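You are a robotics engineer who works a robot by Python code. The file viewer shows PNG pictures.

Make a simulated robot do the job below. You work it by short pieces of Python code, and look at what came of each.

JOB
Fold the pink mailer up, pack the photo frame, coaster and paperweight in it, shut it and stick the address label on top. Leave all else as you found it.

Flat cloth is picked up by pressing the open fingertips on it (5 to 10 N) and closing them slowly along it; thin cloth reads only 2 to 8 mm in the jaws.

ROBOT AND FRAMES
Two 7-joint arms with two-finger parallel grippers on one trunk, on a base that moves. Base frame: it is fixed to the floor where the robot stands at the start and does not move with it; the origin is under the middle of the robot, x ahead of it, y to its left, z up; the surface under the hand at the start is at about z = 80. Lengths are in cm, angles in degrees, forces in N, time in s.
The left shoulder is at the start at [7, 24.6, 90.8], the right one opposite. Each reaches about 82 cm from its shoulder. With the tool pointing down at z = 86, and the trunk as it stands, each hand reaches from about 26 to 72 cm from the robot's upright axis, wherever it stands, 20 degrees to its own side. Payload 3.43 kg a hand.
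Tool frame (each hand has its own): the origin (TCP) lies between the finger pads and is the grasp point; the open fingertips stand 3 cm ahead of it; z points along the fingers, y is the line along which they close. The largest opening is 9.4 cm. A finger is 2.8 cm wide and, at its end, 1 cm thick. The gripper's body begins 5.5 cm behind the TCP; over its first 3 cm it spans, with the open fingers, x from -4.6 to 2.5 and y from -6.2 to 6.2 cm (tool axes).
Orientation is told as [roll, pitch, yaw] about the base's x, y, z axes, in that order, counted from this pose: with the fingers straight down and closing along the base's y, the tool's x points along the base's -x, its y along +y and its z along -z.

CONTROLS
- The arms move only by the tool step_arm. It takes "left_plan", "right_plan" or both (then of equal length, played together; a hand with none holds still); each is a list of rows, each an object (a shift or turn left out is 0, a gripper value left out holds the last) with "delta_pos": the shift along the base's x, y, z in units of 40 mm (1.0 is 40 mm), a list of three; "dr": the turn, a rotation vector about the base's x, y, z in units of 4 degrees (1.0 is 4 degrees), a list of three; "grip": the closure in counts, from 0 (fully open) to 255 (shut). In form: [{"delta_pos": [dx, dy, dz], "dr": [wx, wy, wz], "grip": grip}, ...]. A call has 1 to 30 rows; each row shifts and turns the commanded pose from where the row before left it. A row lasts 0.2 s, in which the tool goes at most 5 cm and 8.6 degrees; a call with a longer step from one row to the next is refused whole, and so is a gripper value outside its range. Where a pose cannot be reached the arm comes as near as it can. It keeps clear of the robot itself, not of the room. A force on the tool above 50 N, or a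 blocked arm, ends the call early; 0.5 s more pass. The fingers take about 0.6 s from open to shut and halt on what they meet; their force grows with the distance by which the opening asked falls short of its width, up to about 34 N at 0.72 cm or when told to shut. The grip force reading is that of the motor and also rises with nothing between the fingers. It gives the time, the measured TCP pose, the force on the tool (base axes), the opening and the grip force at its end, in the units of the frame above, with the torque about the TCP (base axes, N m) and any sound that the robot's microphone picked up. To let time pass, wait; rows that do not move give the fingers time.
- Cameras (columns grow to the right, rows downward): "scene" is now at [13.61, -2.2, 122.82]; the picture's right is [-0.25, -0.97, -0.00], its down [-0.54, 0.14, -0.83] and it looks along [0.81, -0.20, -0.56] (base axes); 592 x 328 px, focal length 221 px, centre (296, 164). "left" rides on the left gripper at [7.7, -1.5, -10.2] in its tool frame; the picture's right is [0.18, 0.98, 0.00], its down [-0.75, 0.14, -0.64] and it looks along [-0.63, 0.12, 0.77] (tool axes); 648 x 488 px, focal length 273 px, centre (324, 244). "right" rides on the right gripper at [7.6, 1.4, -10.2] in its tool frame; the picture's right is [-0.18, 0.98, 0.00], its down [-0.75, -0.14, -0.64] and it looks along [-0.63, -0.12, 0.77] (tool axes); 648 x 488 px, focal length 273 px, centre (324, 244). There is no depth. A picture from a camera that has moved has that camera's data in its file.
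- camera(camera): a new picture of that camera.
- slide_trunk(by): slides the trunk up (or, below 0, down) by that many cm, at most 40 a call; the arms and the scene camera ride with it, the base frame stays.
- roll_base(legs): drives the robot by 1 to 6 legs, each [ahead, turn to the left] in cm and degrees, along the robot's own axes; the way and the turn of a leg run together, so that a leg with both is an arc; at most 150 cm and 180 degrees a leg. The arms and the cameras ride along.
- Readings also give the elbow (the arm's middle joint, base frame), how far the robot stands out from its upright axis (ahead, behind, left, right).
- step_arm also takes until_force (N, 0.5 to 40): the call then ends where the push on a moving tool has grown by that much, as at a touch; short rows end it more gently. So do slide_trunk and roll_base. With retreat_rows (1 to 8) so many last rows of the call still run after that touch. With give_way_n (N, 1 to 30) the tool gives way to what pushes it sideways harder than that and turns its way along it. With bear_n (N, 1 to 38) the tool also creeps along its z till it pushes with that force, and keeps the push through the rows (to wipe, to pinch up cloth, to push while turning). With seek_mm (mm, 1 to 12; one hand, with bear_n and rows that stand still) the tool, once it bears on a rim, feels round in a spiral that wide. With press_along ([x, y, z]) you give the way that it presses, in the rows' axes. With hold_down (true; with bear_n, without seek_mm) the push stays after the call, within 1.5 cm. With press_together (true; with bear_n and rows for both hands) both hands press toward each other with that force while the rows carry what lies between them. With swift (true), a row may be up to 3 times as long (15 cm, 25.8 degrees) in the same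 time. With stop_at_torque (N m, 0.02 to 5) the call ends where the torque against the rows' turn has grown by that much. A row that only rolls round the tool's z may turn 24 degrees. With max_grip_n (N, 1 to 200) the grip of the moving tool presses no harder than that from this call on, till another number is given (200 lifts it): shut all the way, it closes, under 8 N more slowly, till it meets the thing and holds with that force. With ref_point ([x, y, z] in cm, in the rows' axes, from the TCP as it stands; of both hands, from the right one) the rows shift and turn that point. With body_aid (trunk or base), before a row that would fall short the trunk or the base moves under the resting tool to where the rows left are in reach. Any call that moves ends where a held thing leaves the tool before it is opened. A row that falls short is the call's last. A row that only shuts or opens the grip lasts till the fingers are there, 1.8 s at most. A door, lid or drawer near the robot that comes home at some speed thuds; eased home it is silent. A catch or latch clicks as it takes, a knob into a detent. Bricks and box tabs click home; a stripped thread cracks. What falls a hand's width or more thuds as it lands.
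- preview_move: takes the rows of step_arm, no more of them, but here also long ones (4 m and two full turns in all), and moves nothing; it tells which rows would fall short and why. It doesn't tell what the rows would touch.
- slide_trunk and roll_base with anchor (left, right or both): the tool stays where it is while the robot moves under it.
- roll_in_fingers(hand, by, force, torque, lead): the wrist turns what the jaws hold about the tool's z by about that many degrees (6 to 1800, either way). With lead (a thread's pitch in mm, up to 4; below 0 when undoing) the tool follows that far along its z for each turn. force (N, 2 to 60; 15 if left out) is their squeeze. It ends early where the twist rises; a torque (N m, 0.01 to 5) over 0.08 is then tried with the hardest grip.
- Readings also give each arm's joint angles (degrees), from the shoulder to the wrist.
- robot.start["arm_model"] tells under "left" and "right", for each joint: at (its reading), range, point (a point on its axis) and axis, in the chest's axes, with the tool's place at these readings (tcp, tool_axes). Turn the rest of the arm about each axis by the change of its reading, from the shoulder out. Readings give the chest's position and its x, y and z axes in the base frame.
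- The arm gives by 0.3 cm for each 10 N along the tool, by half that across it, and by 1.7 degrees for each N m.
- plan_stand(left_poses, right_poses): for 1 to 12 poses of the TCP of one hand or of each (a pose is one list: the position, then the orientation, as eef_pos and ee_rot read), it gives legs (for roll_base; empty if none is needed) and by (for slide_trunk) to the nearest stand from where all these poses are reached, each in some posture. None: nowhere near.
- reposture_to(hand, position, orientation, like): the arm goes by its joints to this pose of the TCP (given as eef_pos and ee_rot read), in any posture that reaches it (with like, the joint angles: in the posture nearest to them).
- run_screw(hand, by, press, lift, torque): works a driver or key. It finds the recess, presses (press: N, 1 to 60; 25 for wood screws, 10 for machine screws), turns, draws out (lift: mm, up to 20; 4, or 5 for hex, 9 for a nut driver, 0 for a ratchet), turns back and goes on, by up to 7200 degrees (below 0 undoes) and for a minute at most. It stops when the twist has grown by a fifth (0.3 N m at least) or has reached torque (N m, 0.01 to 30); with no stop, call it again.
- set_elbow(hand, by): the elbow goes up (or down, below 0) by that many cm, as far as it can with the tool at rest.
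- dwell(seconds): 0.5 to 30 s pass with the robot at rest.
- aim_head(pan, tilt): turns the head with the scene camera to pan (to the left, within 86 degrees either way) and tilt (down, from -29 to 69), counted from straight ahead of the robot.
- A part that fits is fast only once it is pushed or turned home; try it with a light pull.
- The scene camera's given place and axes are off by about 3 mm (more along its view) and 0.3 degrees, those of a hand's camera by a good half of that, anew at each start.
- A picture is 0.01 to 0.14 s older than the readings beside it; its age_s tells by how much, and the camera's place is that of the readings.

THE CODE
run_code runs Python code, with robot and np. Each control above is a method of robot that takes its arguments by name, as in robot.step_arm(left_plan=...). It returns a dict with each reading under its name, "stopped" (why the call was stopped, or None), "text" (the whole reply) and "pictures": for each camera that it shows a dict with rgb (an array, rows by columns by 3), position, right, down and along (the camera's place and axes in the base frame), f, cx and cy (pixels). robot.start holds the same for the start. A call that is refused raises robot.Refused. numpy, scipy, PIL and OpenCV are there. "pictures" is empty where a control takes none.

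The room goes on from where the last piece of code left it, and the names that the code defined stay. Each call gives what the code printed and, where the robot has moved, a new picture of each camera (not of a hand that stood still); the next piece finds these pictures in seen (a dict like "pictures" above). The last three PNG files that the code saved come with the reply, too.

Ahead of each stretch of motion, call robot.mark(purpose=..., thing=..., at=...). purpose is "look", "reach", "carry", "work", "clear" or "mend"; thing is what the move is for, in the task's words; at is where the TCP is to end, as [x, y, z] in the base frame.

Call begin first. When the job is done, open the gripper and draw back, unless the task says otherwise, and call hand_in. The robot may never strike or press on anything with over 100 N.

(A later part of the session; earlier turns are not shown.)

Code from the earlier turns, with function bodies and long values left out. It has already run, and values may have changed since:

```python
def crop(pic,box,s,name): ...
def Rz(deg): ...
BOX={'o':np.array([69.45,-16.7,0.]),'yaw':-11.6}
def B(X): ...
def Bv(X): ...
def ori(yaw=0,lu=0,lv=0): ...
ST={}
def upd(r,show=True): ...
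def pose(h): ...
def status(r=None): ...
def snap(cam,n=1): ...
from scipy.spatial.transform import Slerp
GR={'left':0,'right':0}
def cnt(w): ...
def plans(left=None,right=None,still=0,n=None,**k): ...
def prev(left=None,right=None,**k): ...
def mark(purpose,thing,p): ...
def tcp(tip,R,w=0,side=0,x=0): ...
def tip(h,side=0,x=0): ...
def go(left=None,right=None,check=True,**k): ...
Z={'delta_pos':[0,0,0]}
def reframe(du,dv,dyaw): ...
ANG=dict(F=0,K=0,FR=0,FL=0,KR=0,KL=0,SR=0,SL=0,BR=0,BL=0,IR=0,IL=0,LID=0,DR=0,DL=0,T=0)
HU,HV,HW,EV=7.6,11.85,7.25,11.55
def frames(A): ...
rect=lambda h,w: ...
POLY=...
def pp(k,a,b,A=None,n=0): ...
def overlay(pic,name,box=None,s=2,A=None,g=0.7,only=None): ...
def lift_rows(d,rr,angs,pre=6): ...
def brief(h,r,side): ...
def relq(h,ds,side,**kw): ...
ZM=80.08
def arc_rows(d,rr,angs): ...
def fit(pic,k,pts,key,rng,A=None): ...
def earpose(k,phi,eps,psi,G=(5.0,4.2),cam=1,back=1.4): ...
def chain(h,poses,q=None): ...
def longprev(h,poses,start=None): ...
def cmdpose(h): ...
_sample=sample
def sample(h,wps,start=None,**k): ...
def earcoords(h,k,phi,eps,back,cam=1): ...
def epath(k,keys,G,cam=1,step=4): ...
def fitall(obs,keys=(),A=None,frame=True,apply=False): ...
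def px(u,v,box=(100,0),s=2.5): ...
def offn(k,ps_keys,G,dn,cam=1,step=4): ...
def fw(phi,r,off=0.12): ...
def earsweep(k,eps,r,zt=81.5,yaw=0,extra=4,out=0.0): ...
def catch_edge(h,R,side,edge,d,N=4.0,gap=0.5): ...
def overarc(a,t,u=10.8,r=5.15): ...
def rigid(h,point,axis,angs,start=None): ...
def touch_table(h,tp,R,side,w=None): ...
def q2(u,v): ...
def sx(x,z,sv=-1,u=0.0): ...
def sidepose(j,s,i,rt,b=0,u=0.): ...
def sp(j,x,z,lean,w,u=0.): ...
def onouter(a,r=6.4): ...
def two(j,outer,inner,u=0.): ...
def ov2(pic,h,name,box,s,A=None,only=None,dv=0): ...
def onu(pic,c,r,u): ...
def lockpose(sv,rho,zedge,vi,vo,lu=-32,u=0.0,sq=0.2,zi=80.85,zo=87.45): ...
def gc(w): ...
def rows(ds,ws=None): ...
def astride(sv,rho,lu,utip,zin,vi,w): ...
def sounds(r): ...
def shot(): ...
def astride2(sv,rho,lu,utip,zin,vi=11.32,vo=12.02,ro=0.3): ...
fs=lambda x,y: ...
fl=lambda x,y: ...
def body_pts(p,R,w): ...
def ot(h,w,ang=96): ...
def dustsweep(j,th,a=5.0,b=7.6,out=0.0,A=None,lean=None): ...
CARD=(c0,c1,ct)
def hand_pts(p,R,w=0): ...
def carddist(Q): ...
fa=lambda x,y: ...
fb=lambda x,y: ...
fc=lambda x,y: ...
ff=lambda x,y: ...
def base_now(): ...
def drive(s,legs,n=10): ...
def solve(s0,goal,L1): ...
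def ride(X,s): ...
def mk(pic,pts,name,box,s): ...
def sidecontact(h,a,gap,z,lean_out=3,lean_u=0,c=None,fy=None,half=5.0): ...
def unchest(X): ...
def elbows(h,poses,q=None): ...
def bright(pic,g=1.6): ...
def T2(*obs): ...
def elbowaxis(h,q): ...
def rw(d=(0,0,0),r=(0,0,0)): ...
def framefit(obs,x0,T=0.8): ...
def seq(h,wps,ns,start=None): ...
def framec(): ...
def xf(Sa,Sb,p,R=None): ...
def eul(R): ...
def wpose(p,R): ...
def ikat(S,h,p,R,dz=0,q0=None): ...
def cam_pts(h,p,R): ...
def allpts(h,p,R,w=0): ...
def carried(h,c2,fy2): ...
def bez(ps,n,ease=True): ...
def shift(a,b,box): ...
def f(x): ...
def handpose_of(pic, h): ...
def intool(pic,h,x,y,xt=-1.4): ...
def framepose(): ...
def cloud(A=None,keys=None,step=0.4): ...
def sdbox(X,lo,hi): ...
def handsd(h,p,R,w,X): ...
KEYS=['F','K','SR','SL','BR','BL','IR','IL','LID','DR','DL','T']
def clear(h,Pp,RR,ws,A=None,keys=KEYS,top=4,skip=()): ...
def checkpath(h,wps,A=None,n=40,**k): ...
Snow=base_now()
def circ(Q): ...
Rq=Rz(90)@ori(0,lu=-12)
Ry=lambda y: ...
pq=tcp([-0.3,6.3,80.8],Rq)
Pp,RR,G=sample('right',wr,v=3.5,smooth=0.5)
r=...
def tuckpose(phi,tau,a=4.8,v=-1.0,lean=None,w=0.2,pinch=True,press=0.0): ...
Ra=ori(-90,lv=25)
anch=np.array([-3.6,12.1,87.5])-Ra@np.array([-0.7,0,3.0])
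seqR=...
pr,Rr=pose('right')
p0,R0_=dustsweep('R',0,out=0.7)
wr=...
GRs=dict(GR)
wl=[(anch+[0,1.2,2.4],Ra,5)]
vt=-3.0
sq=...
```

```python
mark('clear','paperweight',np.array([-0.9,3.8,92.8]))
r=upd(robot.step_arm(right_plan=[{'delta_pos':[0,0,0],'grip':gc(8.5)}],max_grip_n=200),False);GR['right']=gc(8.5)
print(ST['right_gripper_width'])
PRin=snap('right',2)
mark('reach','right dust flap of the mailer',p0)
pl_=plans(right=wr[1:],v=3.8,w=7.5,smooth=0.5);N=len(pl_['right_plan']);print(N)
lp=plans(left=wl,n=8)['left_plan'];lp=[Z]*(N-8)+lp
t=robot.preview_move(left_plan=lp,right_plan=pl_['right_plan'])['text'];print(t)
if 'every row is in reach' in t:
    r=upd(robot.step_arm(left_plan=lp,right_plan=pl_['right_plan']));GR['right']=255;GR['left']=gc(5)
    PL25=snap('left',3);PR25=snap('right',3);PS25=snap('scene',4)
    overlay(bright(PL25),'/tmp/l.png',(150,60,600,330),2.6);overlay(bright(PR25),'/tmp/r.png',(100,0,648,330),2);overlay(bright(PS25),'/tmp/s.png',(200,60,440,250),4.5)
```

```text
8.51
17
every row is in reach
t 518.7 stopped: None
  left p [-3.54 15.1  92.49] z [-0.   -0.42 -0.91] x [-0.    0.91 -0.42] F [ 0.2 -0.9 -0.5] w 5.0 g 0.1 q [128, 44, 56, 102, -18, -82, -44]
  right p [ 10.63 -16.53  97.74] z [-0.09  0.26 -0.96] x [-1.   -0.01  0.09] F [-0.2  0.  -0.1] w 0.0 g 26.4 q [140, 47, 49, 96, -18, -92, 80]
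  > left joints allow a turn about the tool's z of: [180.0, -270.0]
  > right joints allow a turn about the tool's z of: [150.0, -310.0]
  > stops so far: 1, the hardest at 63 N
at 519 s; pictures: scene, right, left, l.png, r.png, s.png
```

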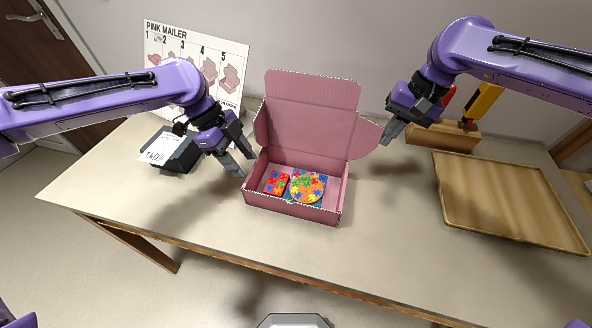

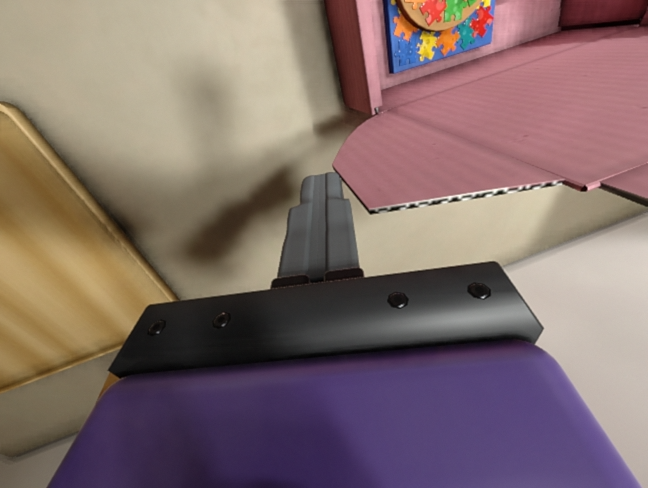

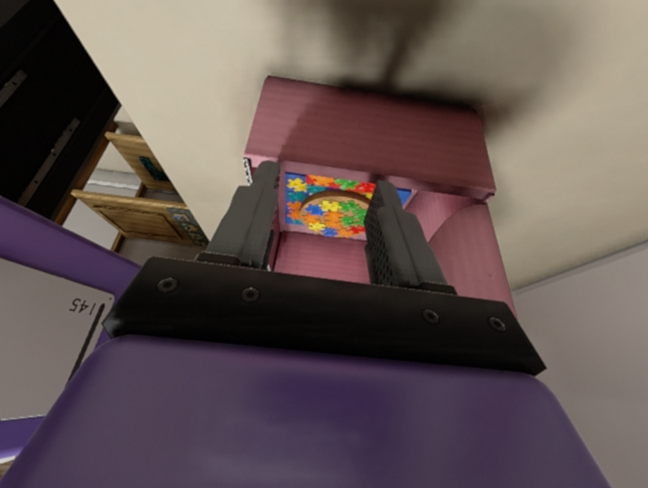

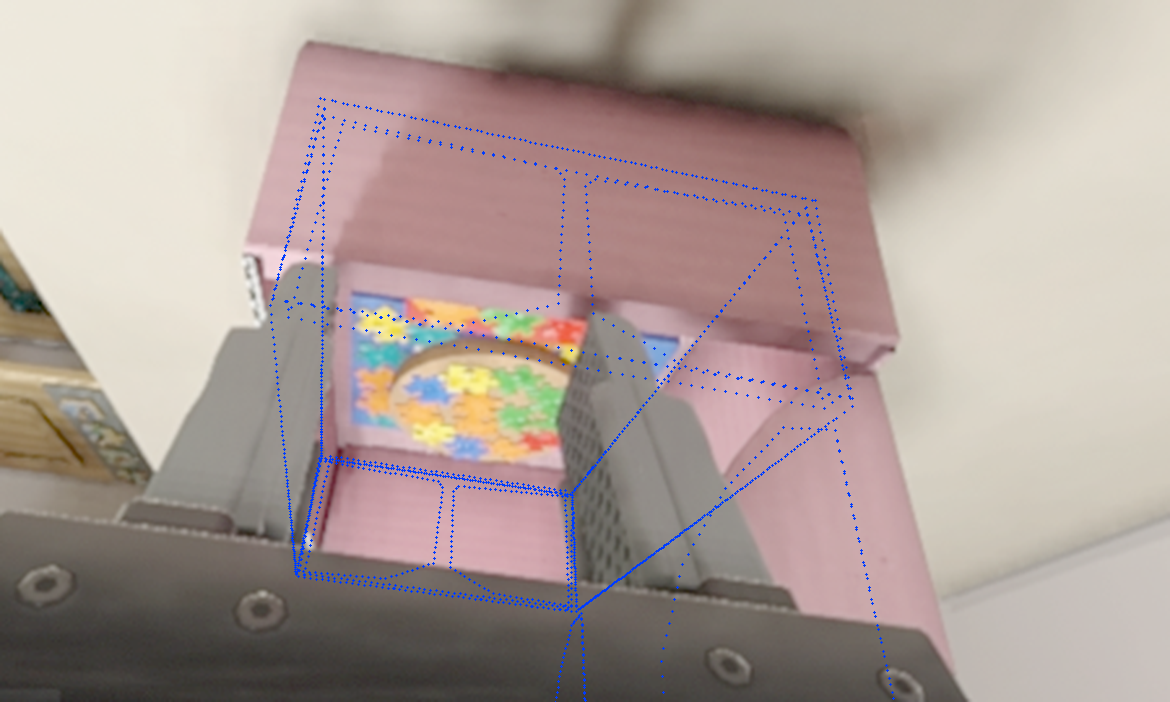

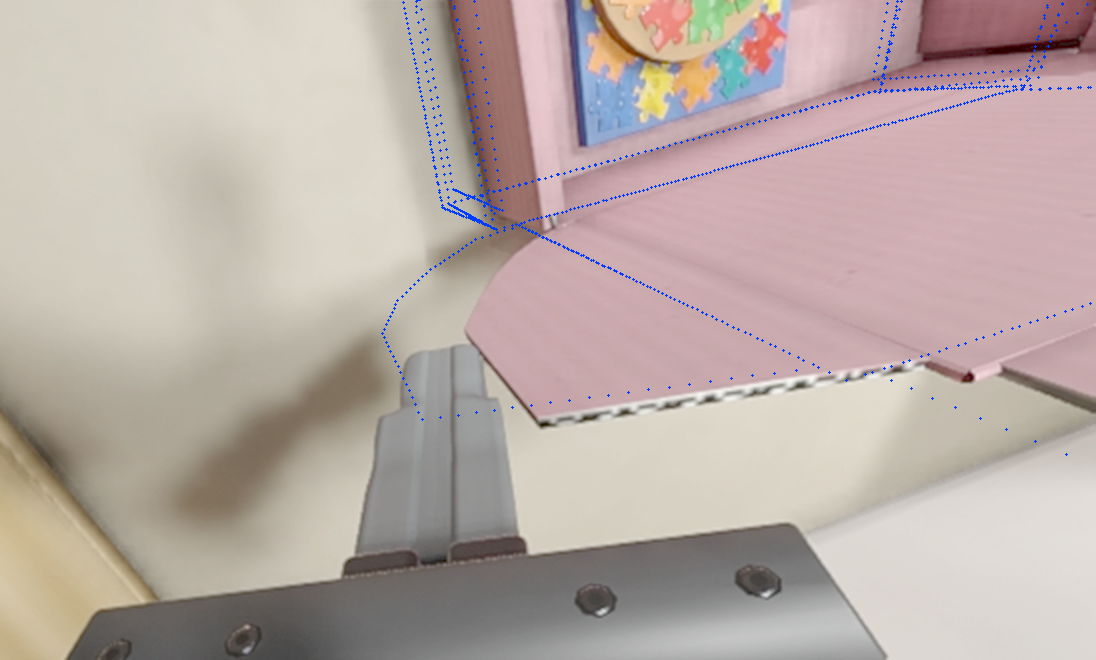

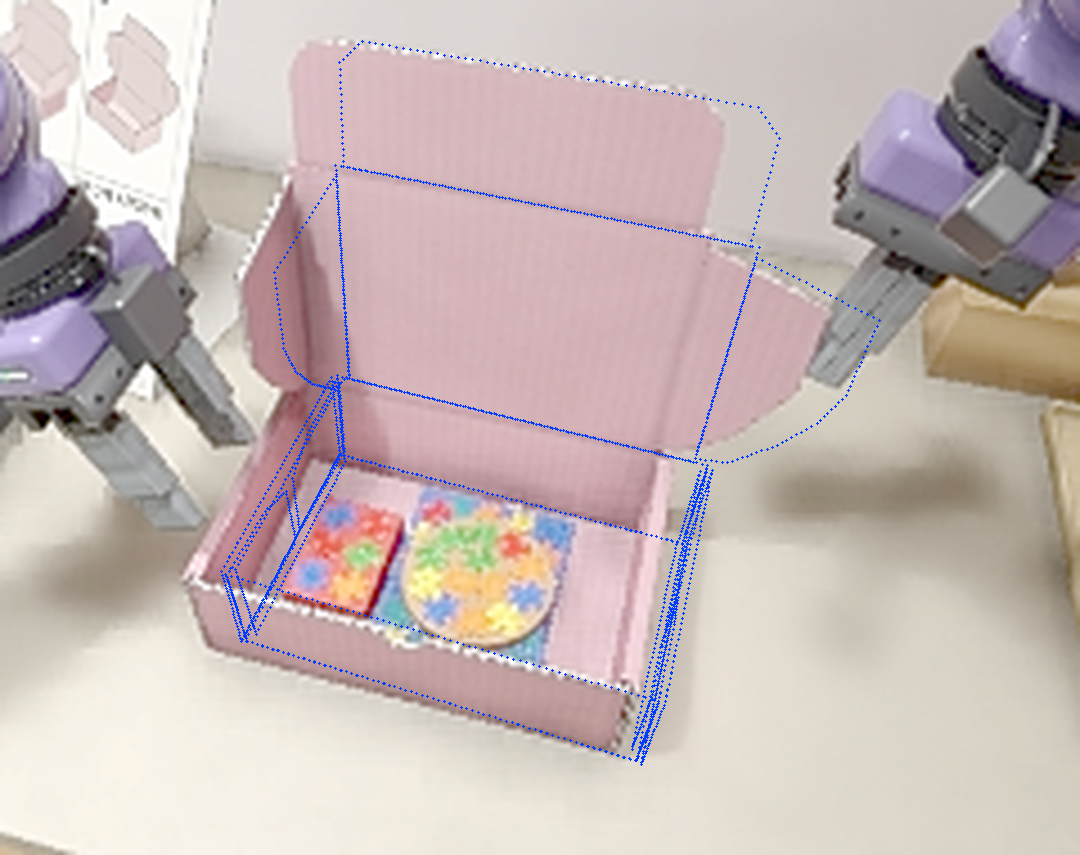

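```python
GRs=dict(GR);GR['right']=int(cnt(8.5))
Pp,RR,G=_sample('right',wr[1:],start=(pr,Rr),v=3.8,w=7.5,smooth=0.5);GR.update(GRs)
t_=np.linspace(0,len(Pp)-1,80);Pi=np.stack([np.interp(t_,np.arange(len(Pp)),Pp[:,i]) for i in range(3)],1);Ri=Slerp(np.arange(len(Pp)),RR)(t_)
clear('right',Pi,Ri,np.interp(t_,np.arange(len(Pp)),9.41*(1-G/255)))
crop(bright(PL25),(230,60,520,220),4,'/tmp/l.png');crop(bright(PR25),(310,0,648,230),3.5,'/tmp/r.png');crop(bright(PS25),(225,60,395,240),6,'/tmp/s.png')
```

```text
right [(('f+', 'DR'), (-0.15, 75)), (('f-', 'DR'), (0.25, 77)), (('f+', 'F'), (1.27, 4)), (('body', 'T'), (1.51, 79))]
at 519 s; pictures: l.png, r.png, s.png
```

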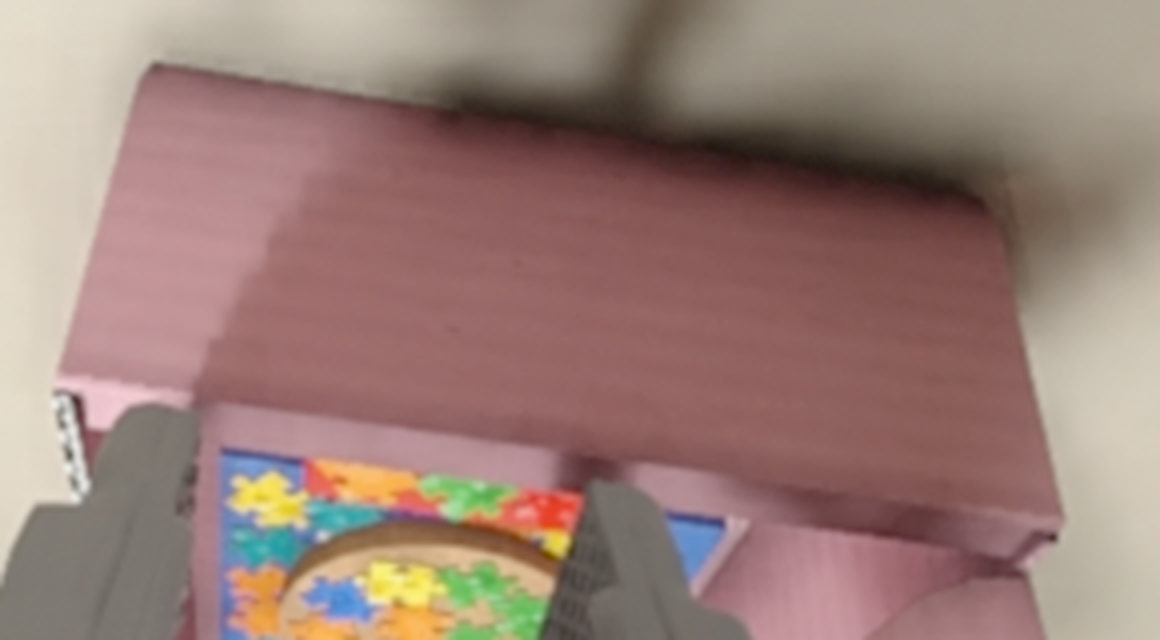

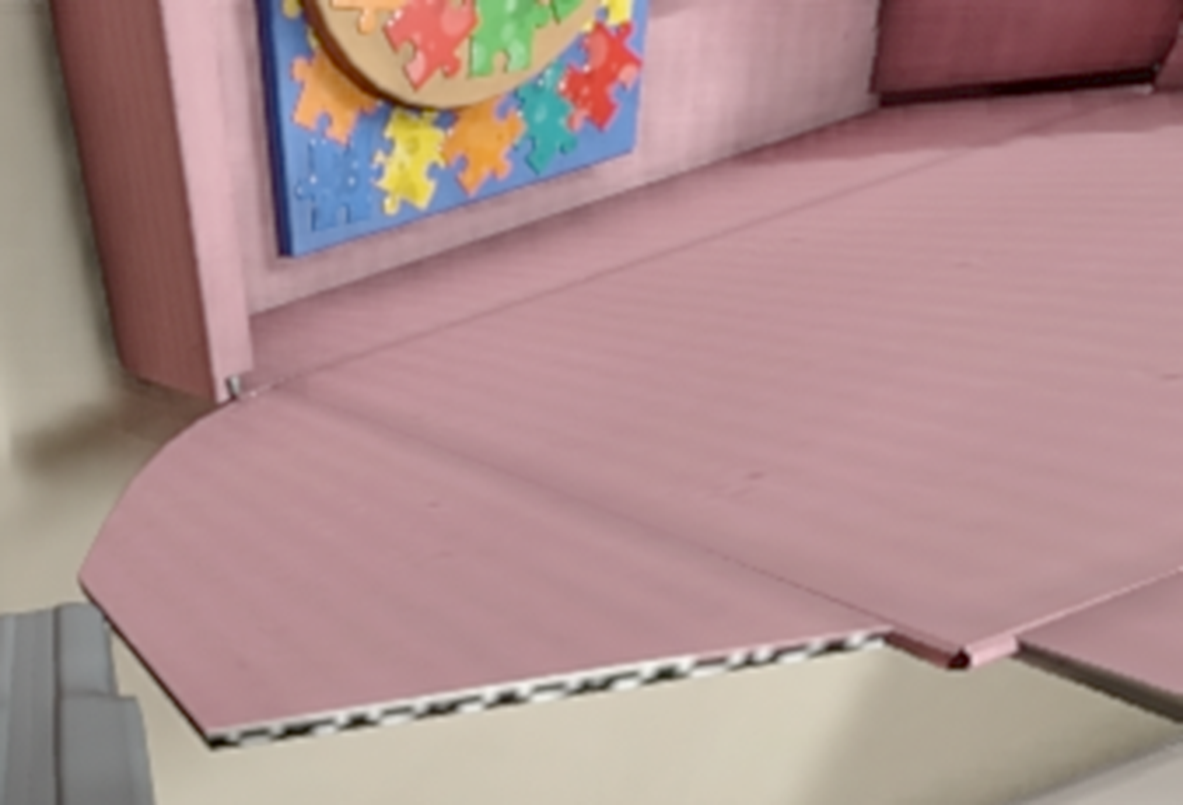

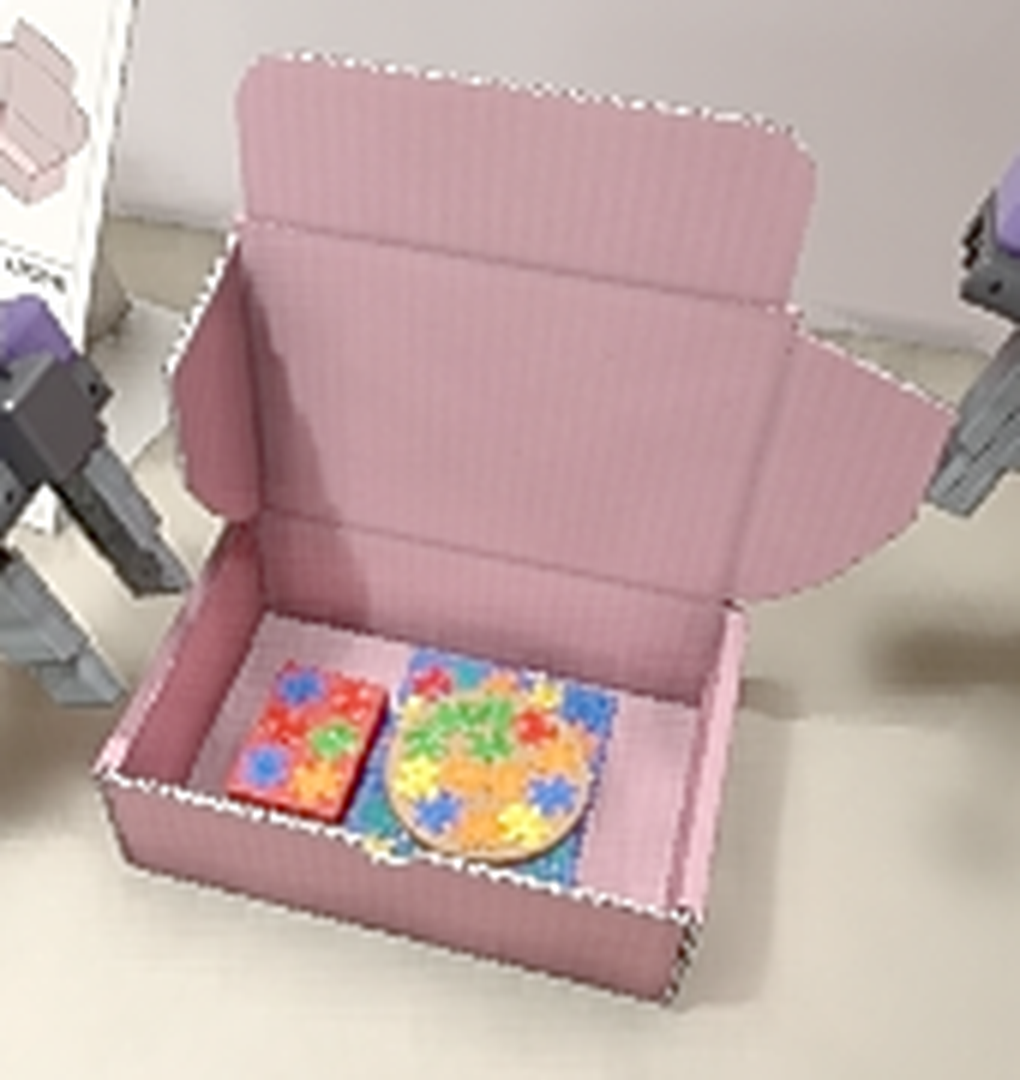

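```python
print(POLY['SL'],POLY['F'],POLY['K'])
l=lambda x,y:(230+x/4,60+y/4);rq=lambda x,y:(310+x/3.5,y/3.5);sc=lambda x,y:(225+x/6,60+y/6)
obs=[(PL25,'SL',0,-7.6,*l(155,68)),(PL25,'SL',0,7.6,*l(986,208)),(PL25,'SL',7.3,-7.7,*l(57,386)),(PL25,'SL',7.3,7.7,*l(1062,525)),
 (PR25,'DR',6.3,7.3,*rq(80,580)),(PR25,'DR',6.3,12.2,*rq(210,740)),(PR25,'LID',14.85,-10.75,*rq(960,658)),(PR25,'SR',7.3,7.7,*rq(220,402)),(PR25,'SR',0,7.6,*rq(125,365)),(PR25,'K',0.1,11.04,*rq(878,108))]
x=fitall(obs,keys=('LID','DR'))
obs2=obs+[(PS25,'F',7.3,11.85,*sc(97,770)),(PS25,'F',7.3,-11.85,*sc(700,925)),(PS25,'F',0,11.85,*sc(128,865)),(PS25,'F',0,-11.85,*sc(668,1000)),(PS25,'LID',14.85,10.75,*sc(235,222)),(PS25,'LID',14.85,-10.75,*sc(797,312))]
x2_=fitall(obs2,keys=('LID','DR'))
BOXold=dict(o=BOX['o'].copy(),yaw=BOX['yaw'])
reframe(*x[:3]);ANG['LID']=float(x[3]);ANG['DR']=float(x[4])
overlay(bright(PL25),'/tmp/l.png',(150,60,600,330),2.6);overlay(bright(PR25),'/tmp/r.png',(200,0,648,260),2.6);overlay(bright(PS25),'/tmp/s.png',(200,60,440,250),4.5)
status();Snow=base_now();print(Snow,tip('right'),tip('left',1,-0.7),tip('left',-1,-0.7))
```

```text
[(0, -7.7), (7.25, -7.7), (7.25, 7.7), (0, 7.7)] [(0, -11.55), (7.25, -11.55), (7.25, 11.55), (0, 11.55)] [(0, -11.55), (7.3, -11.55), (7.3, 11.55), (0, 11.55)]
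du,dv,dyaw [0.03 1.92 2.79] {'LID': np.float64(-0.3), 'DR': np.float64(1.8)} res [-1.6 -0.  -1.8  0.1 -0.1  0.8 -1.1  2.6  4.2  1.8  3.1 -2.5 -1.7 -0.2  1.1 -1.2 -0.9 -0.7 -6.   4.6]
du,dv,dyaw [0.01 1.92 2.77] {'LID': np.float64(-0.4), 'DR': np.float64(1.7)} res [-1.9 -0.2 -2.1  0.1 -0.4  0.6 -1.4  2.6  4.2  1.7  3.  -2.4 -1.7 -0.4  1.  -1.6 -1.  -1.  -5.9  4.4  1.  -1.  -0.4 -2.3  1.3 -1.9  0.4 -1.3  0.5 -1.1  0.3
 -0.7]
t 518.7 stopped: None
  left p [-2.93 13.34 92.49] z [-0.02 -0.42 -0.91] x [ 0.04  0.9  -0.42] F [ 0.2 -0.9 -0.5] w 5.0 g 0.1 q [128, 44, 56, 102, -18, -82, -44]
  right p [  9.69 -18.94  97.74] z [-0.08  0.26 -0.96] x [-1.    0.04  0.09] F [-0.2  0.1 -0.1] w 0.0 g 26.4 q [140, 47, 49, 96, -18, -92, 80]
  > left joints allow a turn about the tool's z of: [180.0, -270.0]
  > right joints allow a turn about the tool's z of: [150.0, -310.0]
  > stops so far: 1, the hardest at 63 N
[-45.21 -12.09  15.69] [  9.46 -18.16  94.85] [-0.53 11.32 90.06] [-5.52 11.56 90.08]
at 519 s; pictures: l.png, r.png, s.png
```

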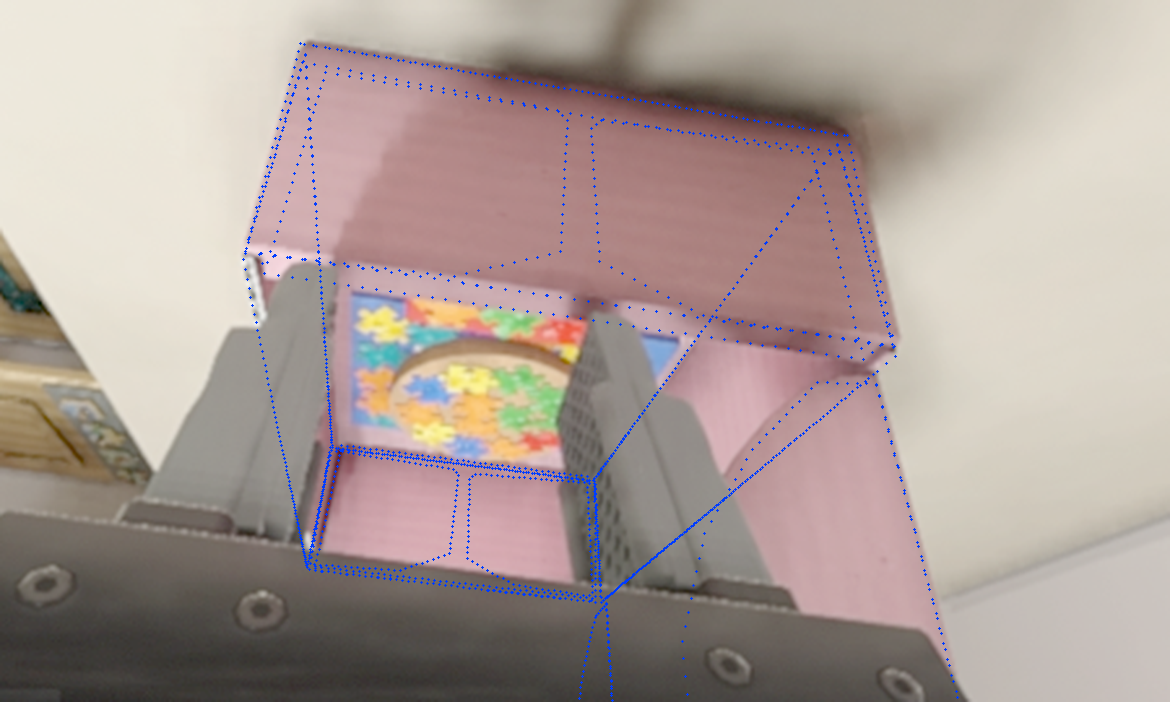

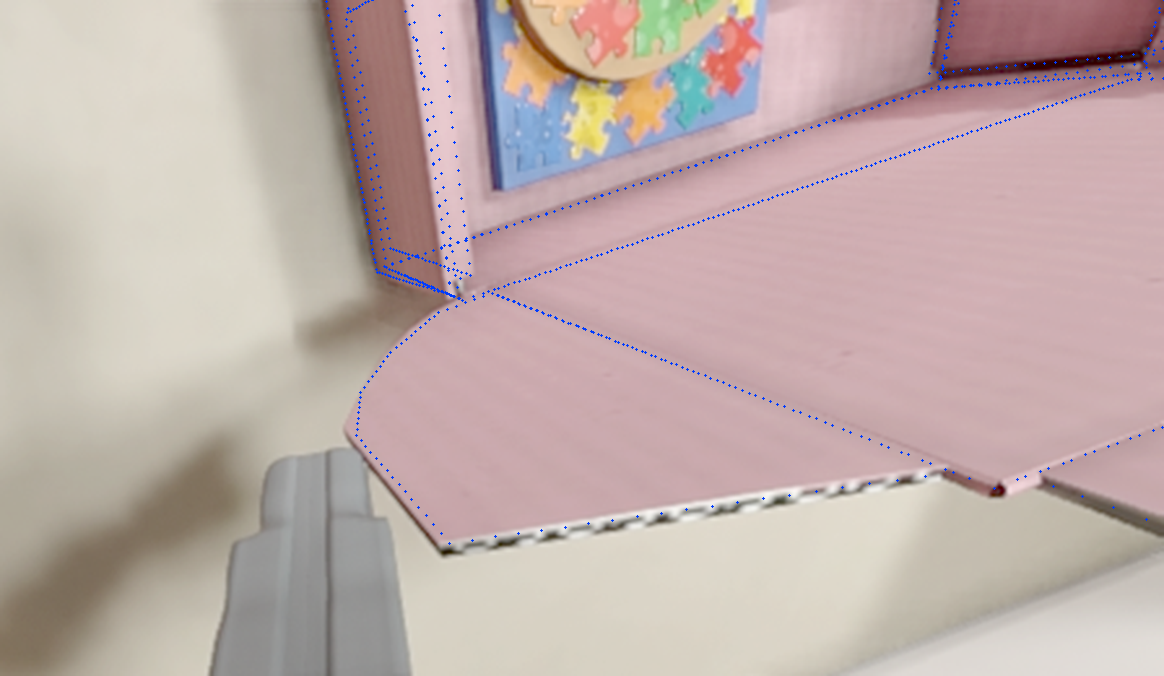

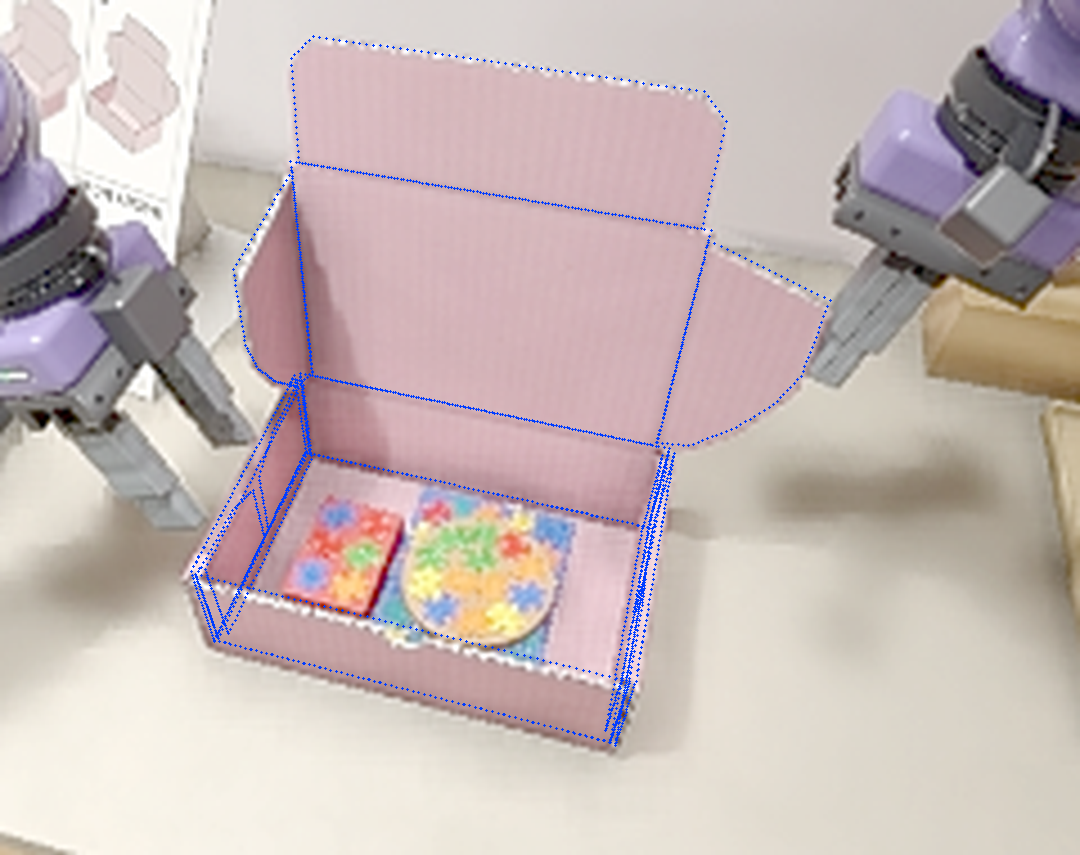

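```python
def oldnew(p): return B(BOXold['o']+Rz(BOXold['yaw'])@np.array(p,float))
CARD=[oldnew(p) for p in CARD];print(CARD)
anch=np.array([-3.6,11.9,87.45])-Ra@np.array([-0.7,0,3.0])
pr,Rr=pose('right');p0,R0_=dustsweep('R',ANG['DR'],out=0.6)
wl=[(anch+[0,0,0.9],Ra)];wr=[(pr+[1.3,-0.2,0],R0_),(p0+[0.3,0,0],R0_)]
lp=plans(left=wl,n=4)['left_plan'];rp=seq('right',[w+(0,) for w in wr],[2,2])[0]
checkpath('right',wr,top=2);checkpath('left',wl,top=3)
mark('reach','left wall of the mailer',anch)
r=upd(robot.step_arm(left_plan=lp,right_plan=rp),False)
r=upd(robot.step_arm(left_plan=rows([(0,0,-0.3)]*5),until_force=4));print(tip('left',1,-0.7),tip('left',-1,-0.7))
if r['stopped']:
    mark('work','mailer, held down',anch)
    r=upd(robot.step_arm(left_plan=[Z]*5,bear_n=20,hold_down=True,press_along=[0,0,-1]));print(tip('left',1,-0.7),tip('left',-1,-0.7),Bv(r['left_torque']))
PL26=snap('left',2);PR26=snap('right',2)
overlay(bright(PL26),'/tmp/l.png',(150,60,600,330),2.6);overlay(bright(PR26),'/tmp/r.png',(200,0,648,260),2.6)
```

```text
[array([ 9.9 , 24.26, 80.  ]), array([17.72, 60.1 , 80.  ]), array([ 25.07,  20.95, 105.95])]
right [(('f+', 'DR'), (0.01, 0)), (('f-', 'DR'), (0.91, 40))]
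left [(('body', 'DL'), (-0.45, 0)), (('f+', 'SL'), (0.84, 40)), (('f-', 'SL'), (0.84, 40))]
t 521.5 stopped: stopped in row 5 (left hand): the force on the tool changed by as much as was asked; the commanded pose now lies on the row's line, as far along as the tool got
  left p [-3.6  13.67 89.8 ] z [ 0.   -0.43 -0.9 ] x [ 0.    0.9  -0.43] F [1.1 0.3 1. ] w 5.0 g 0.1 q [127, 47, 54, 105, -23, -77, -44]
  right p [ 10.67 -16.69  97.55] z [-0.08  0.26 -0.96] x [-1.   -0.01  0.08] F [ 0.2  0.4 -0.1] w 0.0 g 26.6 q [137, 42, 50, 92, -17, -91, 77]
  > left joints allow a turn about the tool's z of: [180.0, -280.0]
  > stops so far: 1, the hardest at 63 N
  > stopped in row 5 (left hand): the force on the tool changed by as much as was asked; the commanded pose now lies on the row's line, as far along as the tool got
[-1.11 11.76 87.39] [-6.11 11.77 87.38]
t 522.8 stopped: None
  left p [-3.5  13.78 89.81] z [ 0.   -0.44 -0.9 ] x [ 0.    0.9  -0.44] F [ 1.4  0.6 19.8] w 5.0 g 0.0 q [127, 47, 54, 105, -23, -76, -44]
  right p [ 10.61 -16.62  97.62] z [-0.08  0.26 -0.96] x [-1.   -0.02  0.08] F [-0.1  0.4  0. ] w 0.0 g 26.6 q [137, 42, 50, 92, -17, -91, 77]
  > left_mean force: [0.61, 0.68, 14.8]
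  > right_mean force: [0.24, -0.27, 0.11]
  > left joints allow a turn about the tool's z of: [180.0, -280.0]
  > stops so far: 1, the hardest at 63 N
[-1.   11.83 87.43] [-6.   11.84 87.41] [-0.46  0.17 -0.01]
at 523 s; pictures: scene, right, left, l.png, r.png
```

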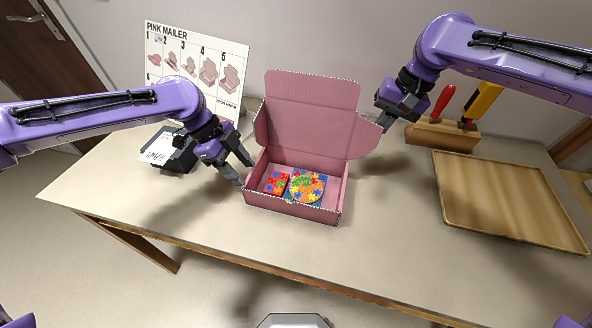

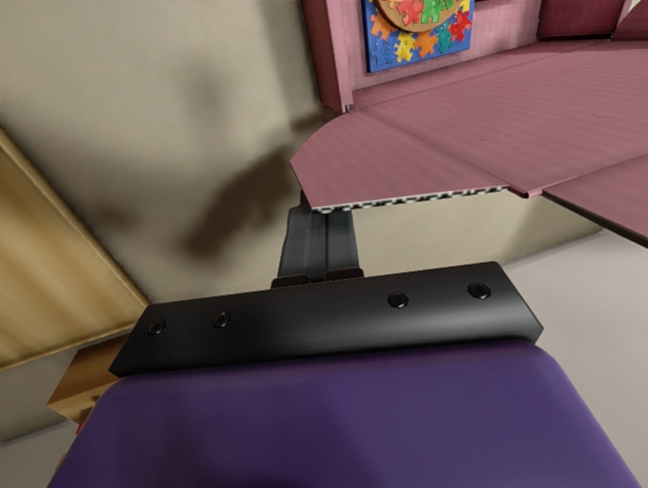

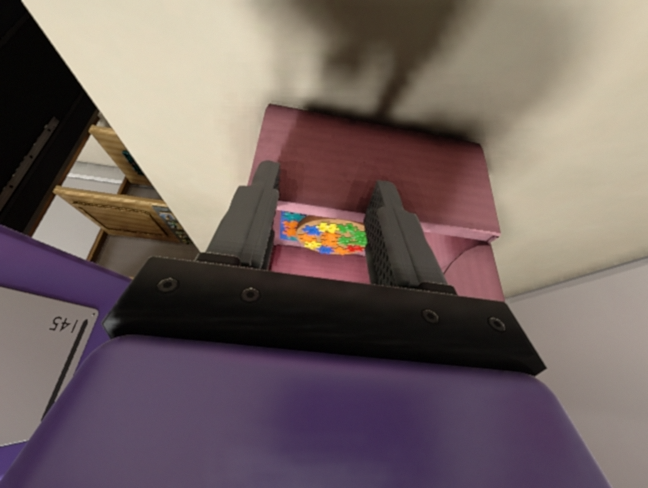

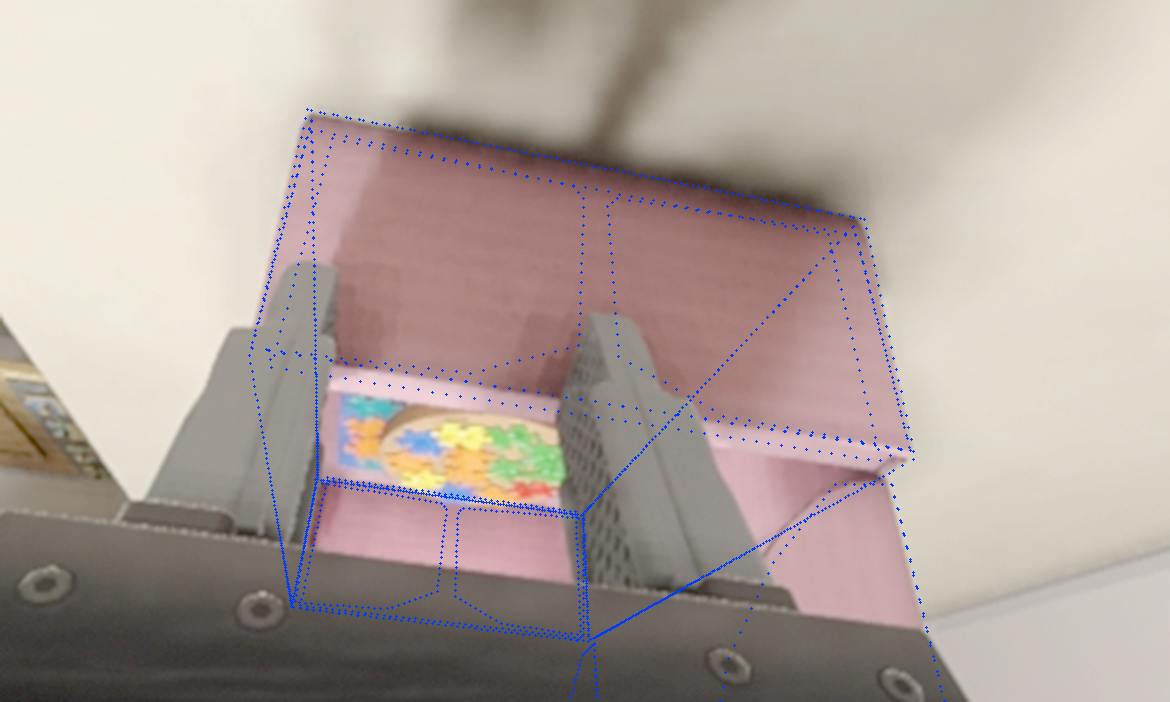

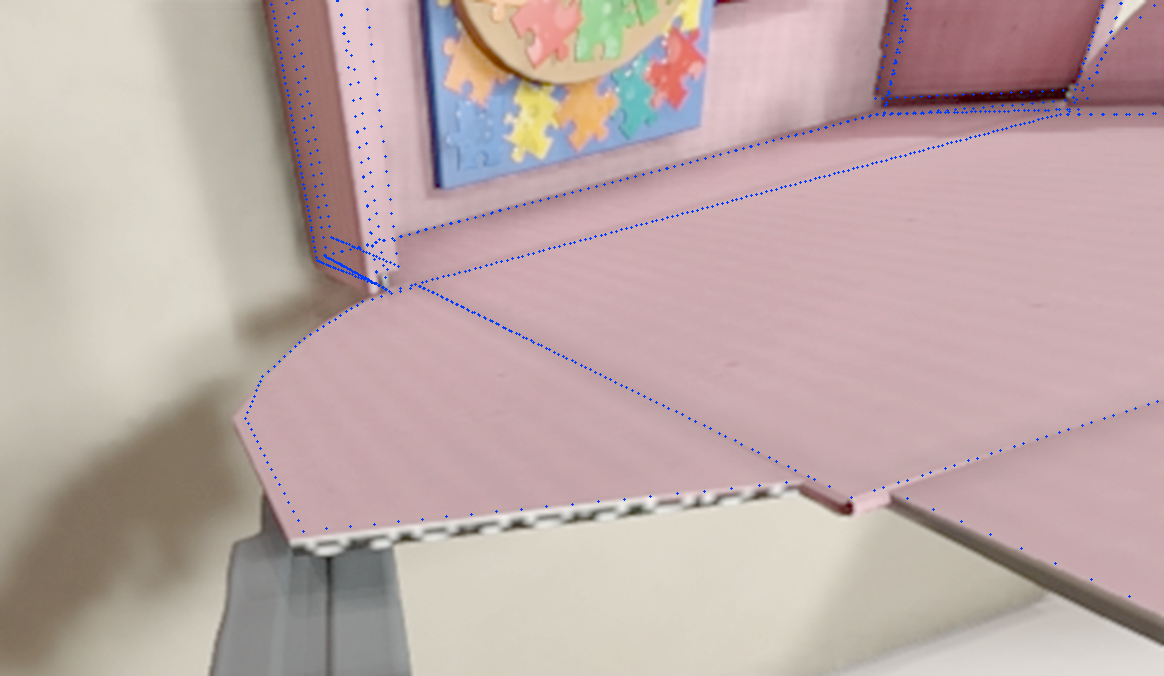

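```python
ANG['DR']=0
ths=np.linspace(0,142,17)
wr=[dustsweep('R',t) for t in ths]
rp=seq('right',[w+(0,) for w in wr],[1]*len(wr))[0]
t=robot.preview_move(right_plan=rp)['text'];print(t)
if 'every row is in reach' in t:
    mark('work','right dust flap of the mailer',wr[-1][0])
    r=upd(robot.step_arm(right_plan=rp));print(sounds(r))
    PR27=snap('right',2);PS27=snap('scene',3)
    overlay(bright(PR27),'/tmp/r.png',(100,0,648,330),2,{'DR':142});overlay(bright(PS27),'/tmp/s.png',(200,60,440,250),4.5,{'DR':142})
```

```text
every row is in reach
t 526.7 stopped: None
  left p [-3.51 13.8  89.78] z [ 0.   -0.44 -0.9 ] x [-0.    0.9  -0.44] F [ 0.8  1.6 18.8] w 5.0 g 0.0 q [127, 47, 54, 105, -22, -77, -44]
  right p [ 2.6  -8.27 96.96] z [ 0.52  0.25 -0.82] x [-0.85  0.07 -0.52] F [-0.9 -0.7  0.4] w 0.0 g 26.5 q [154, 32, 47, 126, -66, -58, 114]
  > right joints allow a turn about the tool's z of: [70.0, -300.0]
  > stops so far: 1, the hardest at 63 N
[]
at 527 s; pictures: scene, right, r.png, s.png
```

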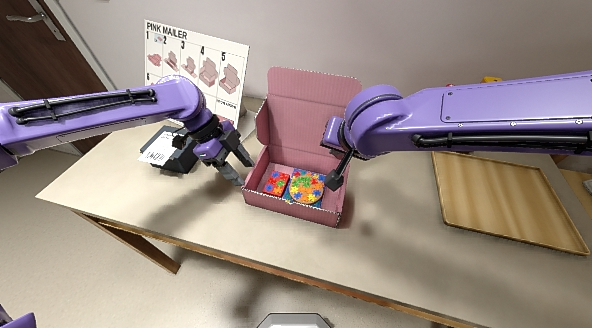

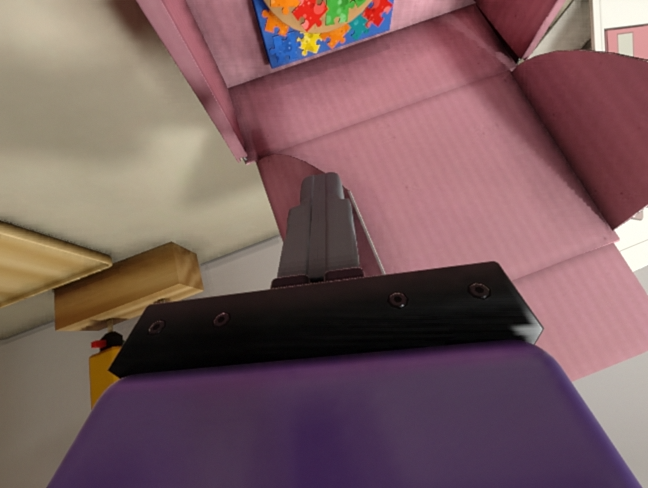

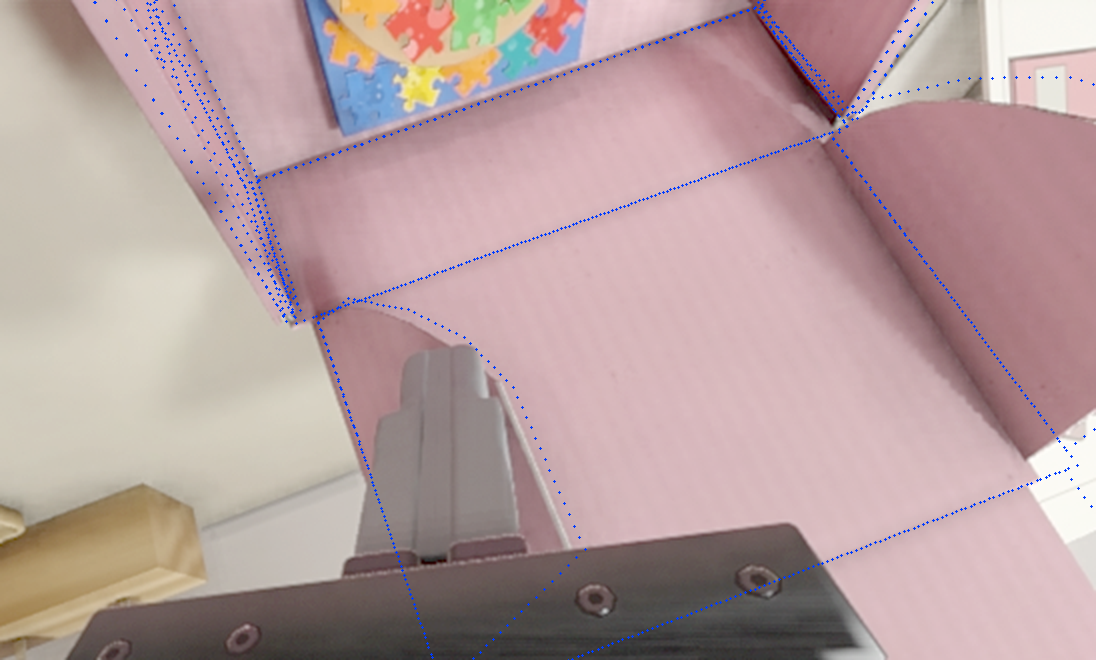

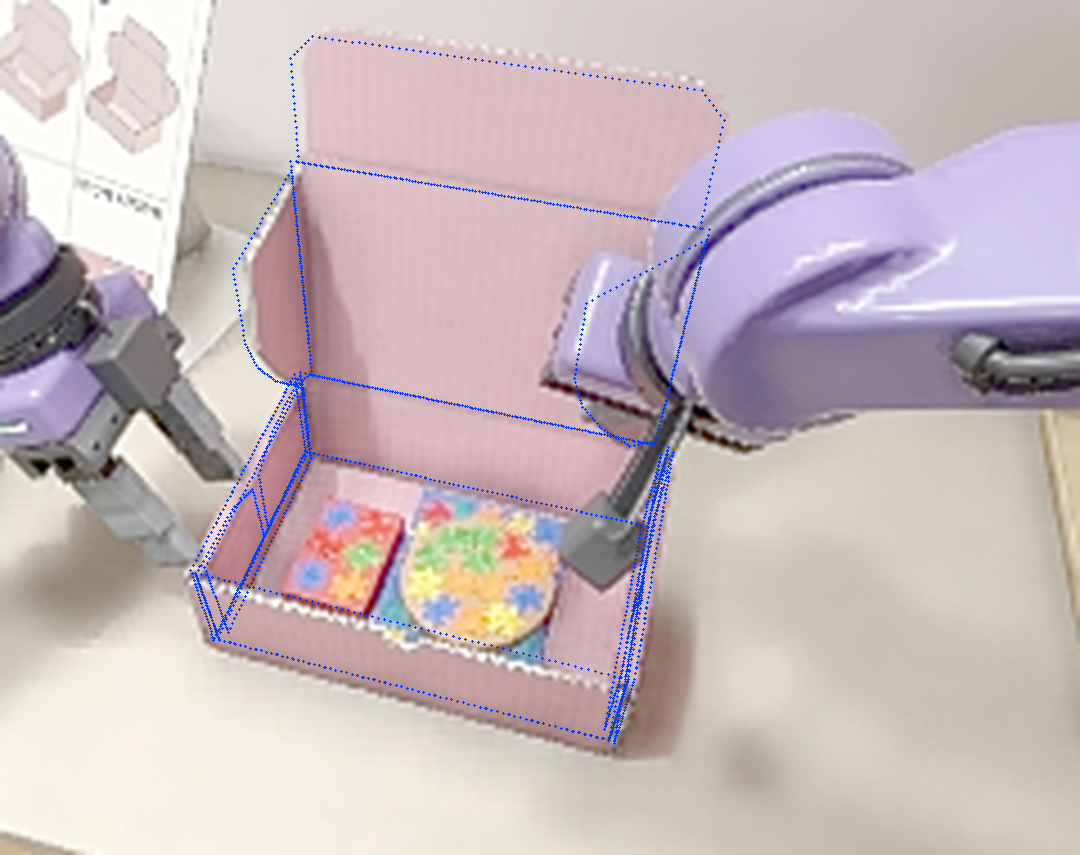

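```python
def checkreal(h,wps,A=None,top=4,skip=(),keys=KEYS,**k):
    Pp,RR,G=sample(h,wps,**k);n=len(Pp);t_=np.linspace(0,n-1,4*n)
    Pi=np.stack([np.interp(t_,np.arange(n),Pp[:,i]) for i in range(3)],1);Ri=Slerp(np.arange(n),RR)(t_)
    print(n-1,'rows',end=' ');clear(h,Pi,Ri,np.interp(t_,np.arange(n),9.41*(1-G/255)),A,top=top,skip=skip,keys=keys)
r=upd(robot.dwell(seconds=15),False);print(Bv(r['right_mean force']),Bv(r['left_mean force']))
vt=-3.0
pT,RT=tuckpose(0,0,v=vt)
w1=[dustsweep('R',t) for t in(128,112,96,80)]
p8,R8=dustsweep('R',74,out=0.5)
w2=[(p8,R8,0),(p8+[-0.3,-1.5,7.0],R8,0),(np.array([3.5,-13.5,111.5]),Rz(45)@ori(0,lu=-8),1.5),(np.array([6.8,-6.5,114.5]),ori(80,lu=0),3.5),(pT+[0,0,3.6],RT,4.0)]
checkreal('right',w1+w2,A={'DR':83},v=3.5,w=7.5,smooth=0.4,skip=(('f+','DR'),('f-','DR')))
Pp,RR,G=_sample('right',w2,start=(p8,R8),v=3.5,w=7.5,smooth=0.4);clear('right',Pp,RR,9.41*(1-G/255),{'DR':80})
prev(right=w1+w2,v=3.5,w=7.5,smooth=0.4)
```

```text
[-0.34 -1.17  0.35] [ 0.14  1.75 19.79]
18 rows right [(('f-', 'T'), (1.54, 60)), (('body', 'DR'), (1.91, 0)), (('body', 'T'), (2.08, 14)), (('f+', 'T'), (2.72, 75))]
right [(('f+', 'DR'), (0.87, 0)), (('f-', 'T'), (1.65, 12)), (('body', 'T'), (1.69, 0)), (('f-', 'DR'), (1.79, 0))]
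18 rows
every row is in reach
at 542 s; pictures: scene
```

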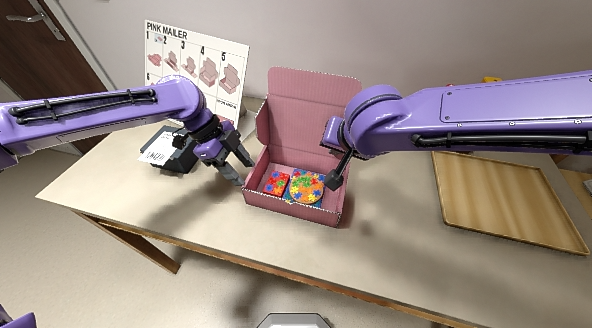

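```python
mark('clear','right dust flap of the mailer',p8)
r=go(right=w1+[(p8,R8,0)],v=2.0,w=7)
PR28=snap('right',2);PS28=snap('scene',4)
overlay(bright(PR28),'/tmp/r.png',(150,0,648,330),2.3,{'DR':83});overlay(bright(PS28),'/tmp/s.png',(200,60,440,250),4.5,{'DR':83})
```

```text
t 543.1 stopped: None
  left p [-3.52 13.79 89.77] z [ 0.   -0.44 -0.9 ] x [-0.    0.9  -0.44] F [ 0.2  0.8 19.9] w 5.0 g 0.0 q [126, 47, 54, 105, -22, -76, -44]
  right p [  3.72 -14.83  97.7 ] z [ 0.16  0.37 -0.91] x [-0.99  0.03 -0.16] F [ 0.4 -0.   1.1] w 0.0 g 27.0 q [148, 53, 48, 119, -39, -71, 87]
  > right joints allow a turn about the tool's z of: [110.0, -280.0]
  > stops so far: 1, the hardest at 63 N
at 543 s; pictures: scene, right, r.png, s.png
```

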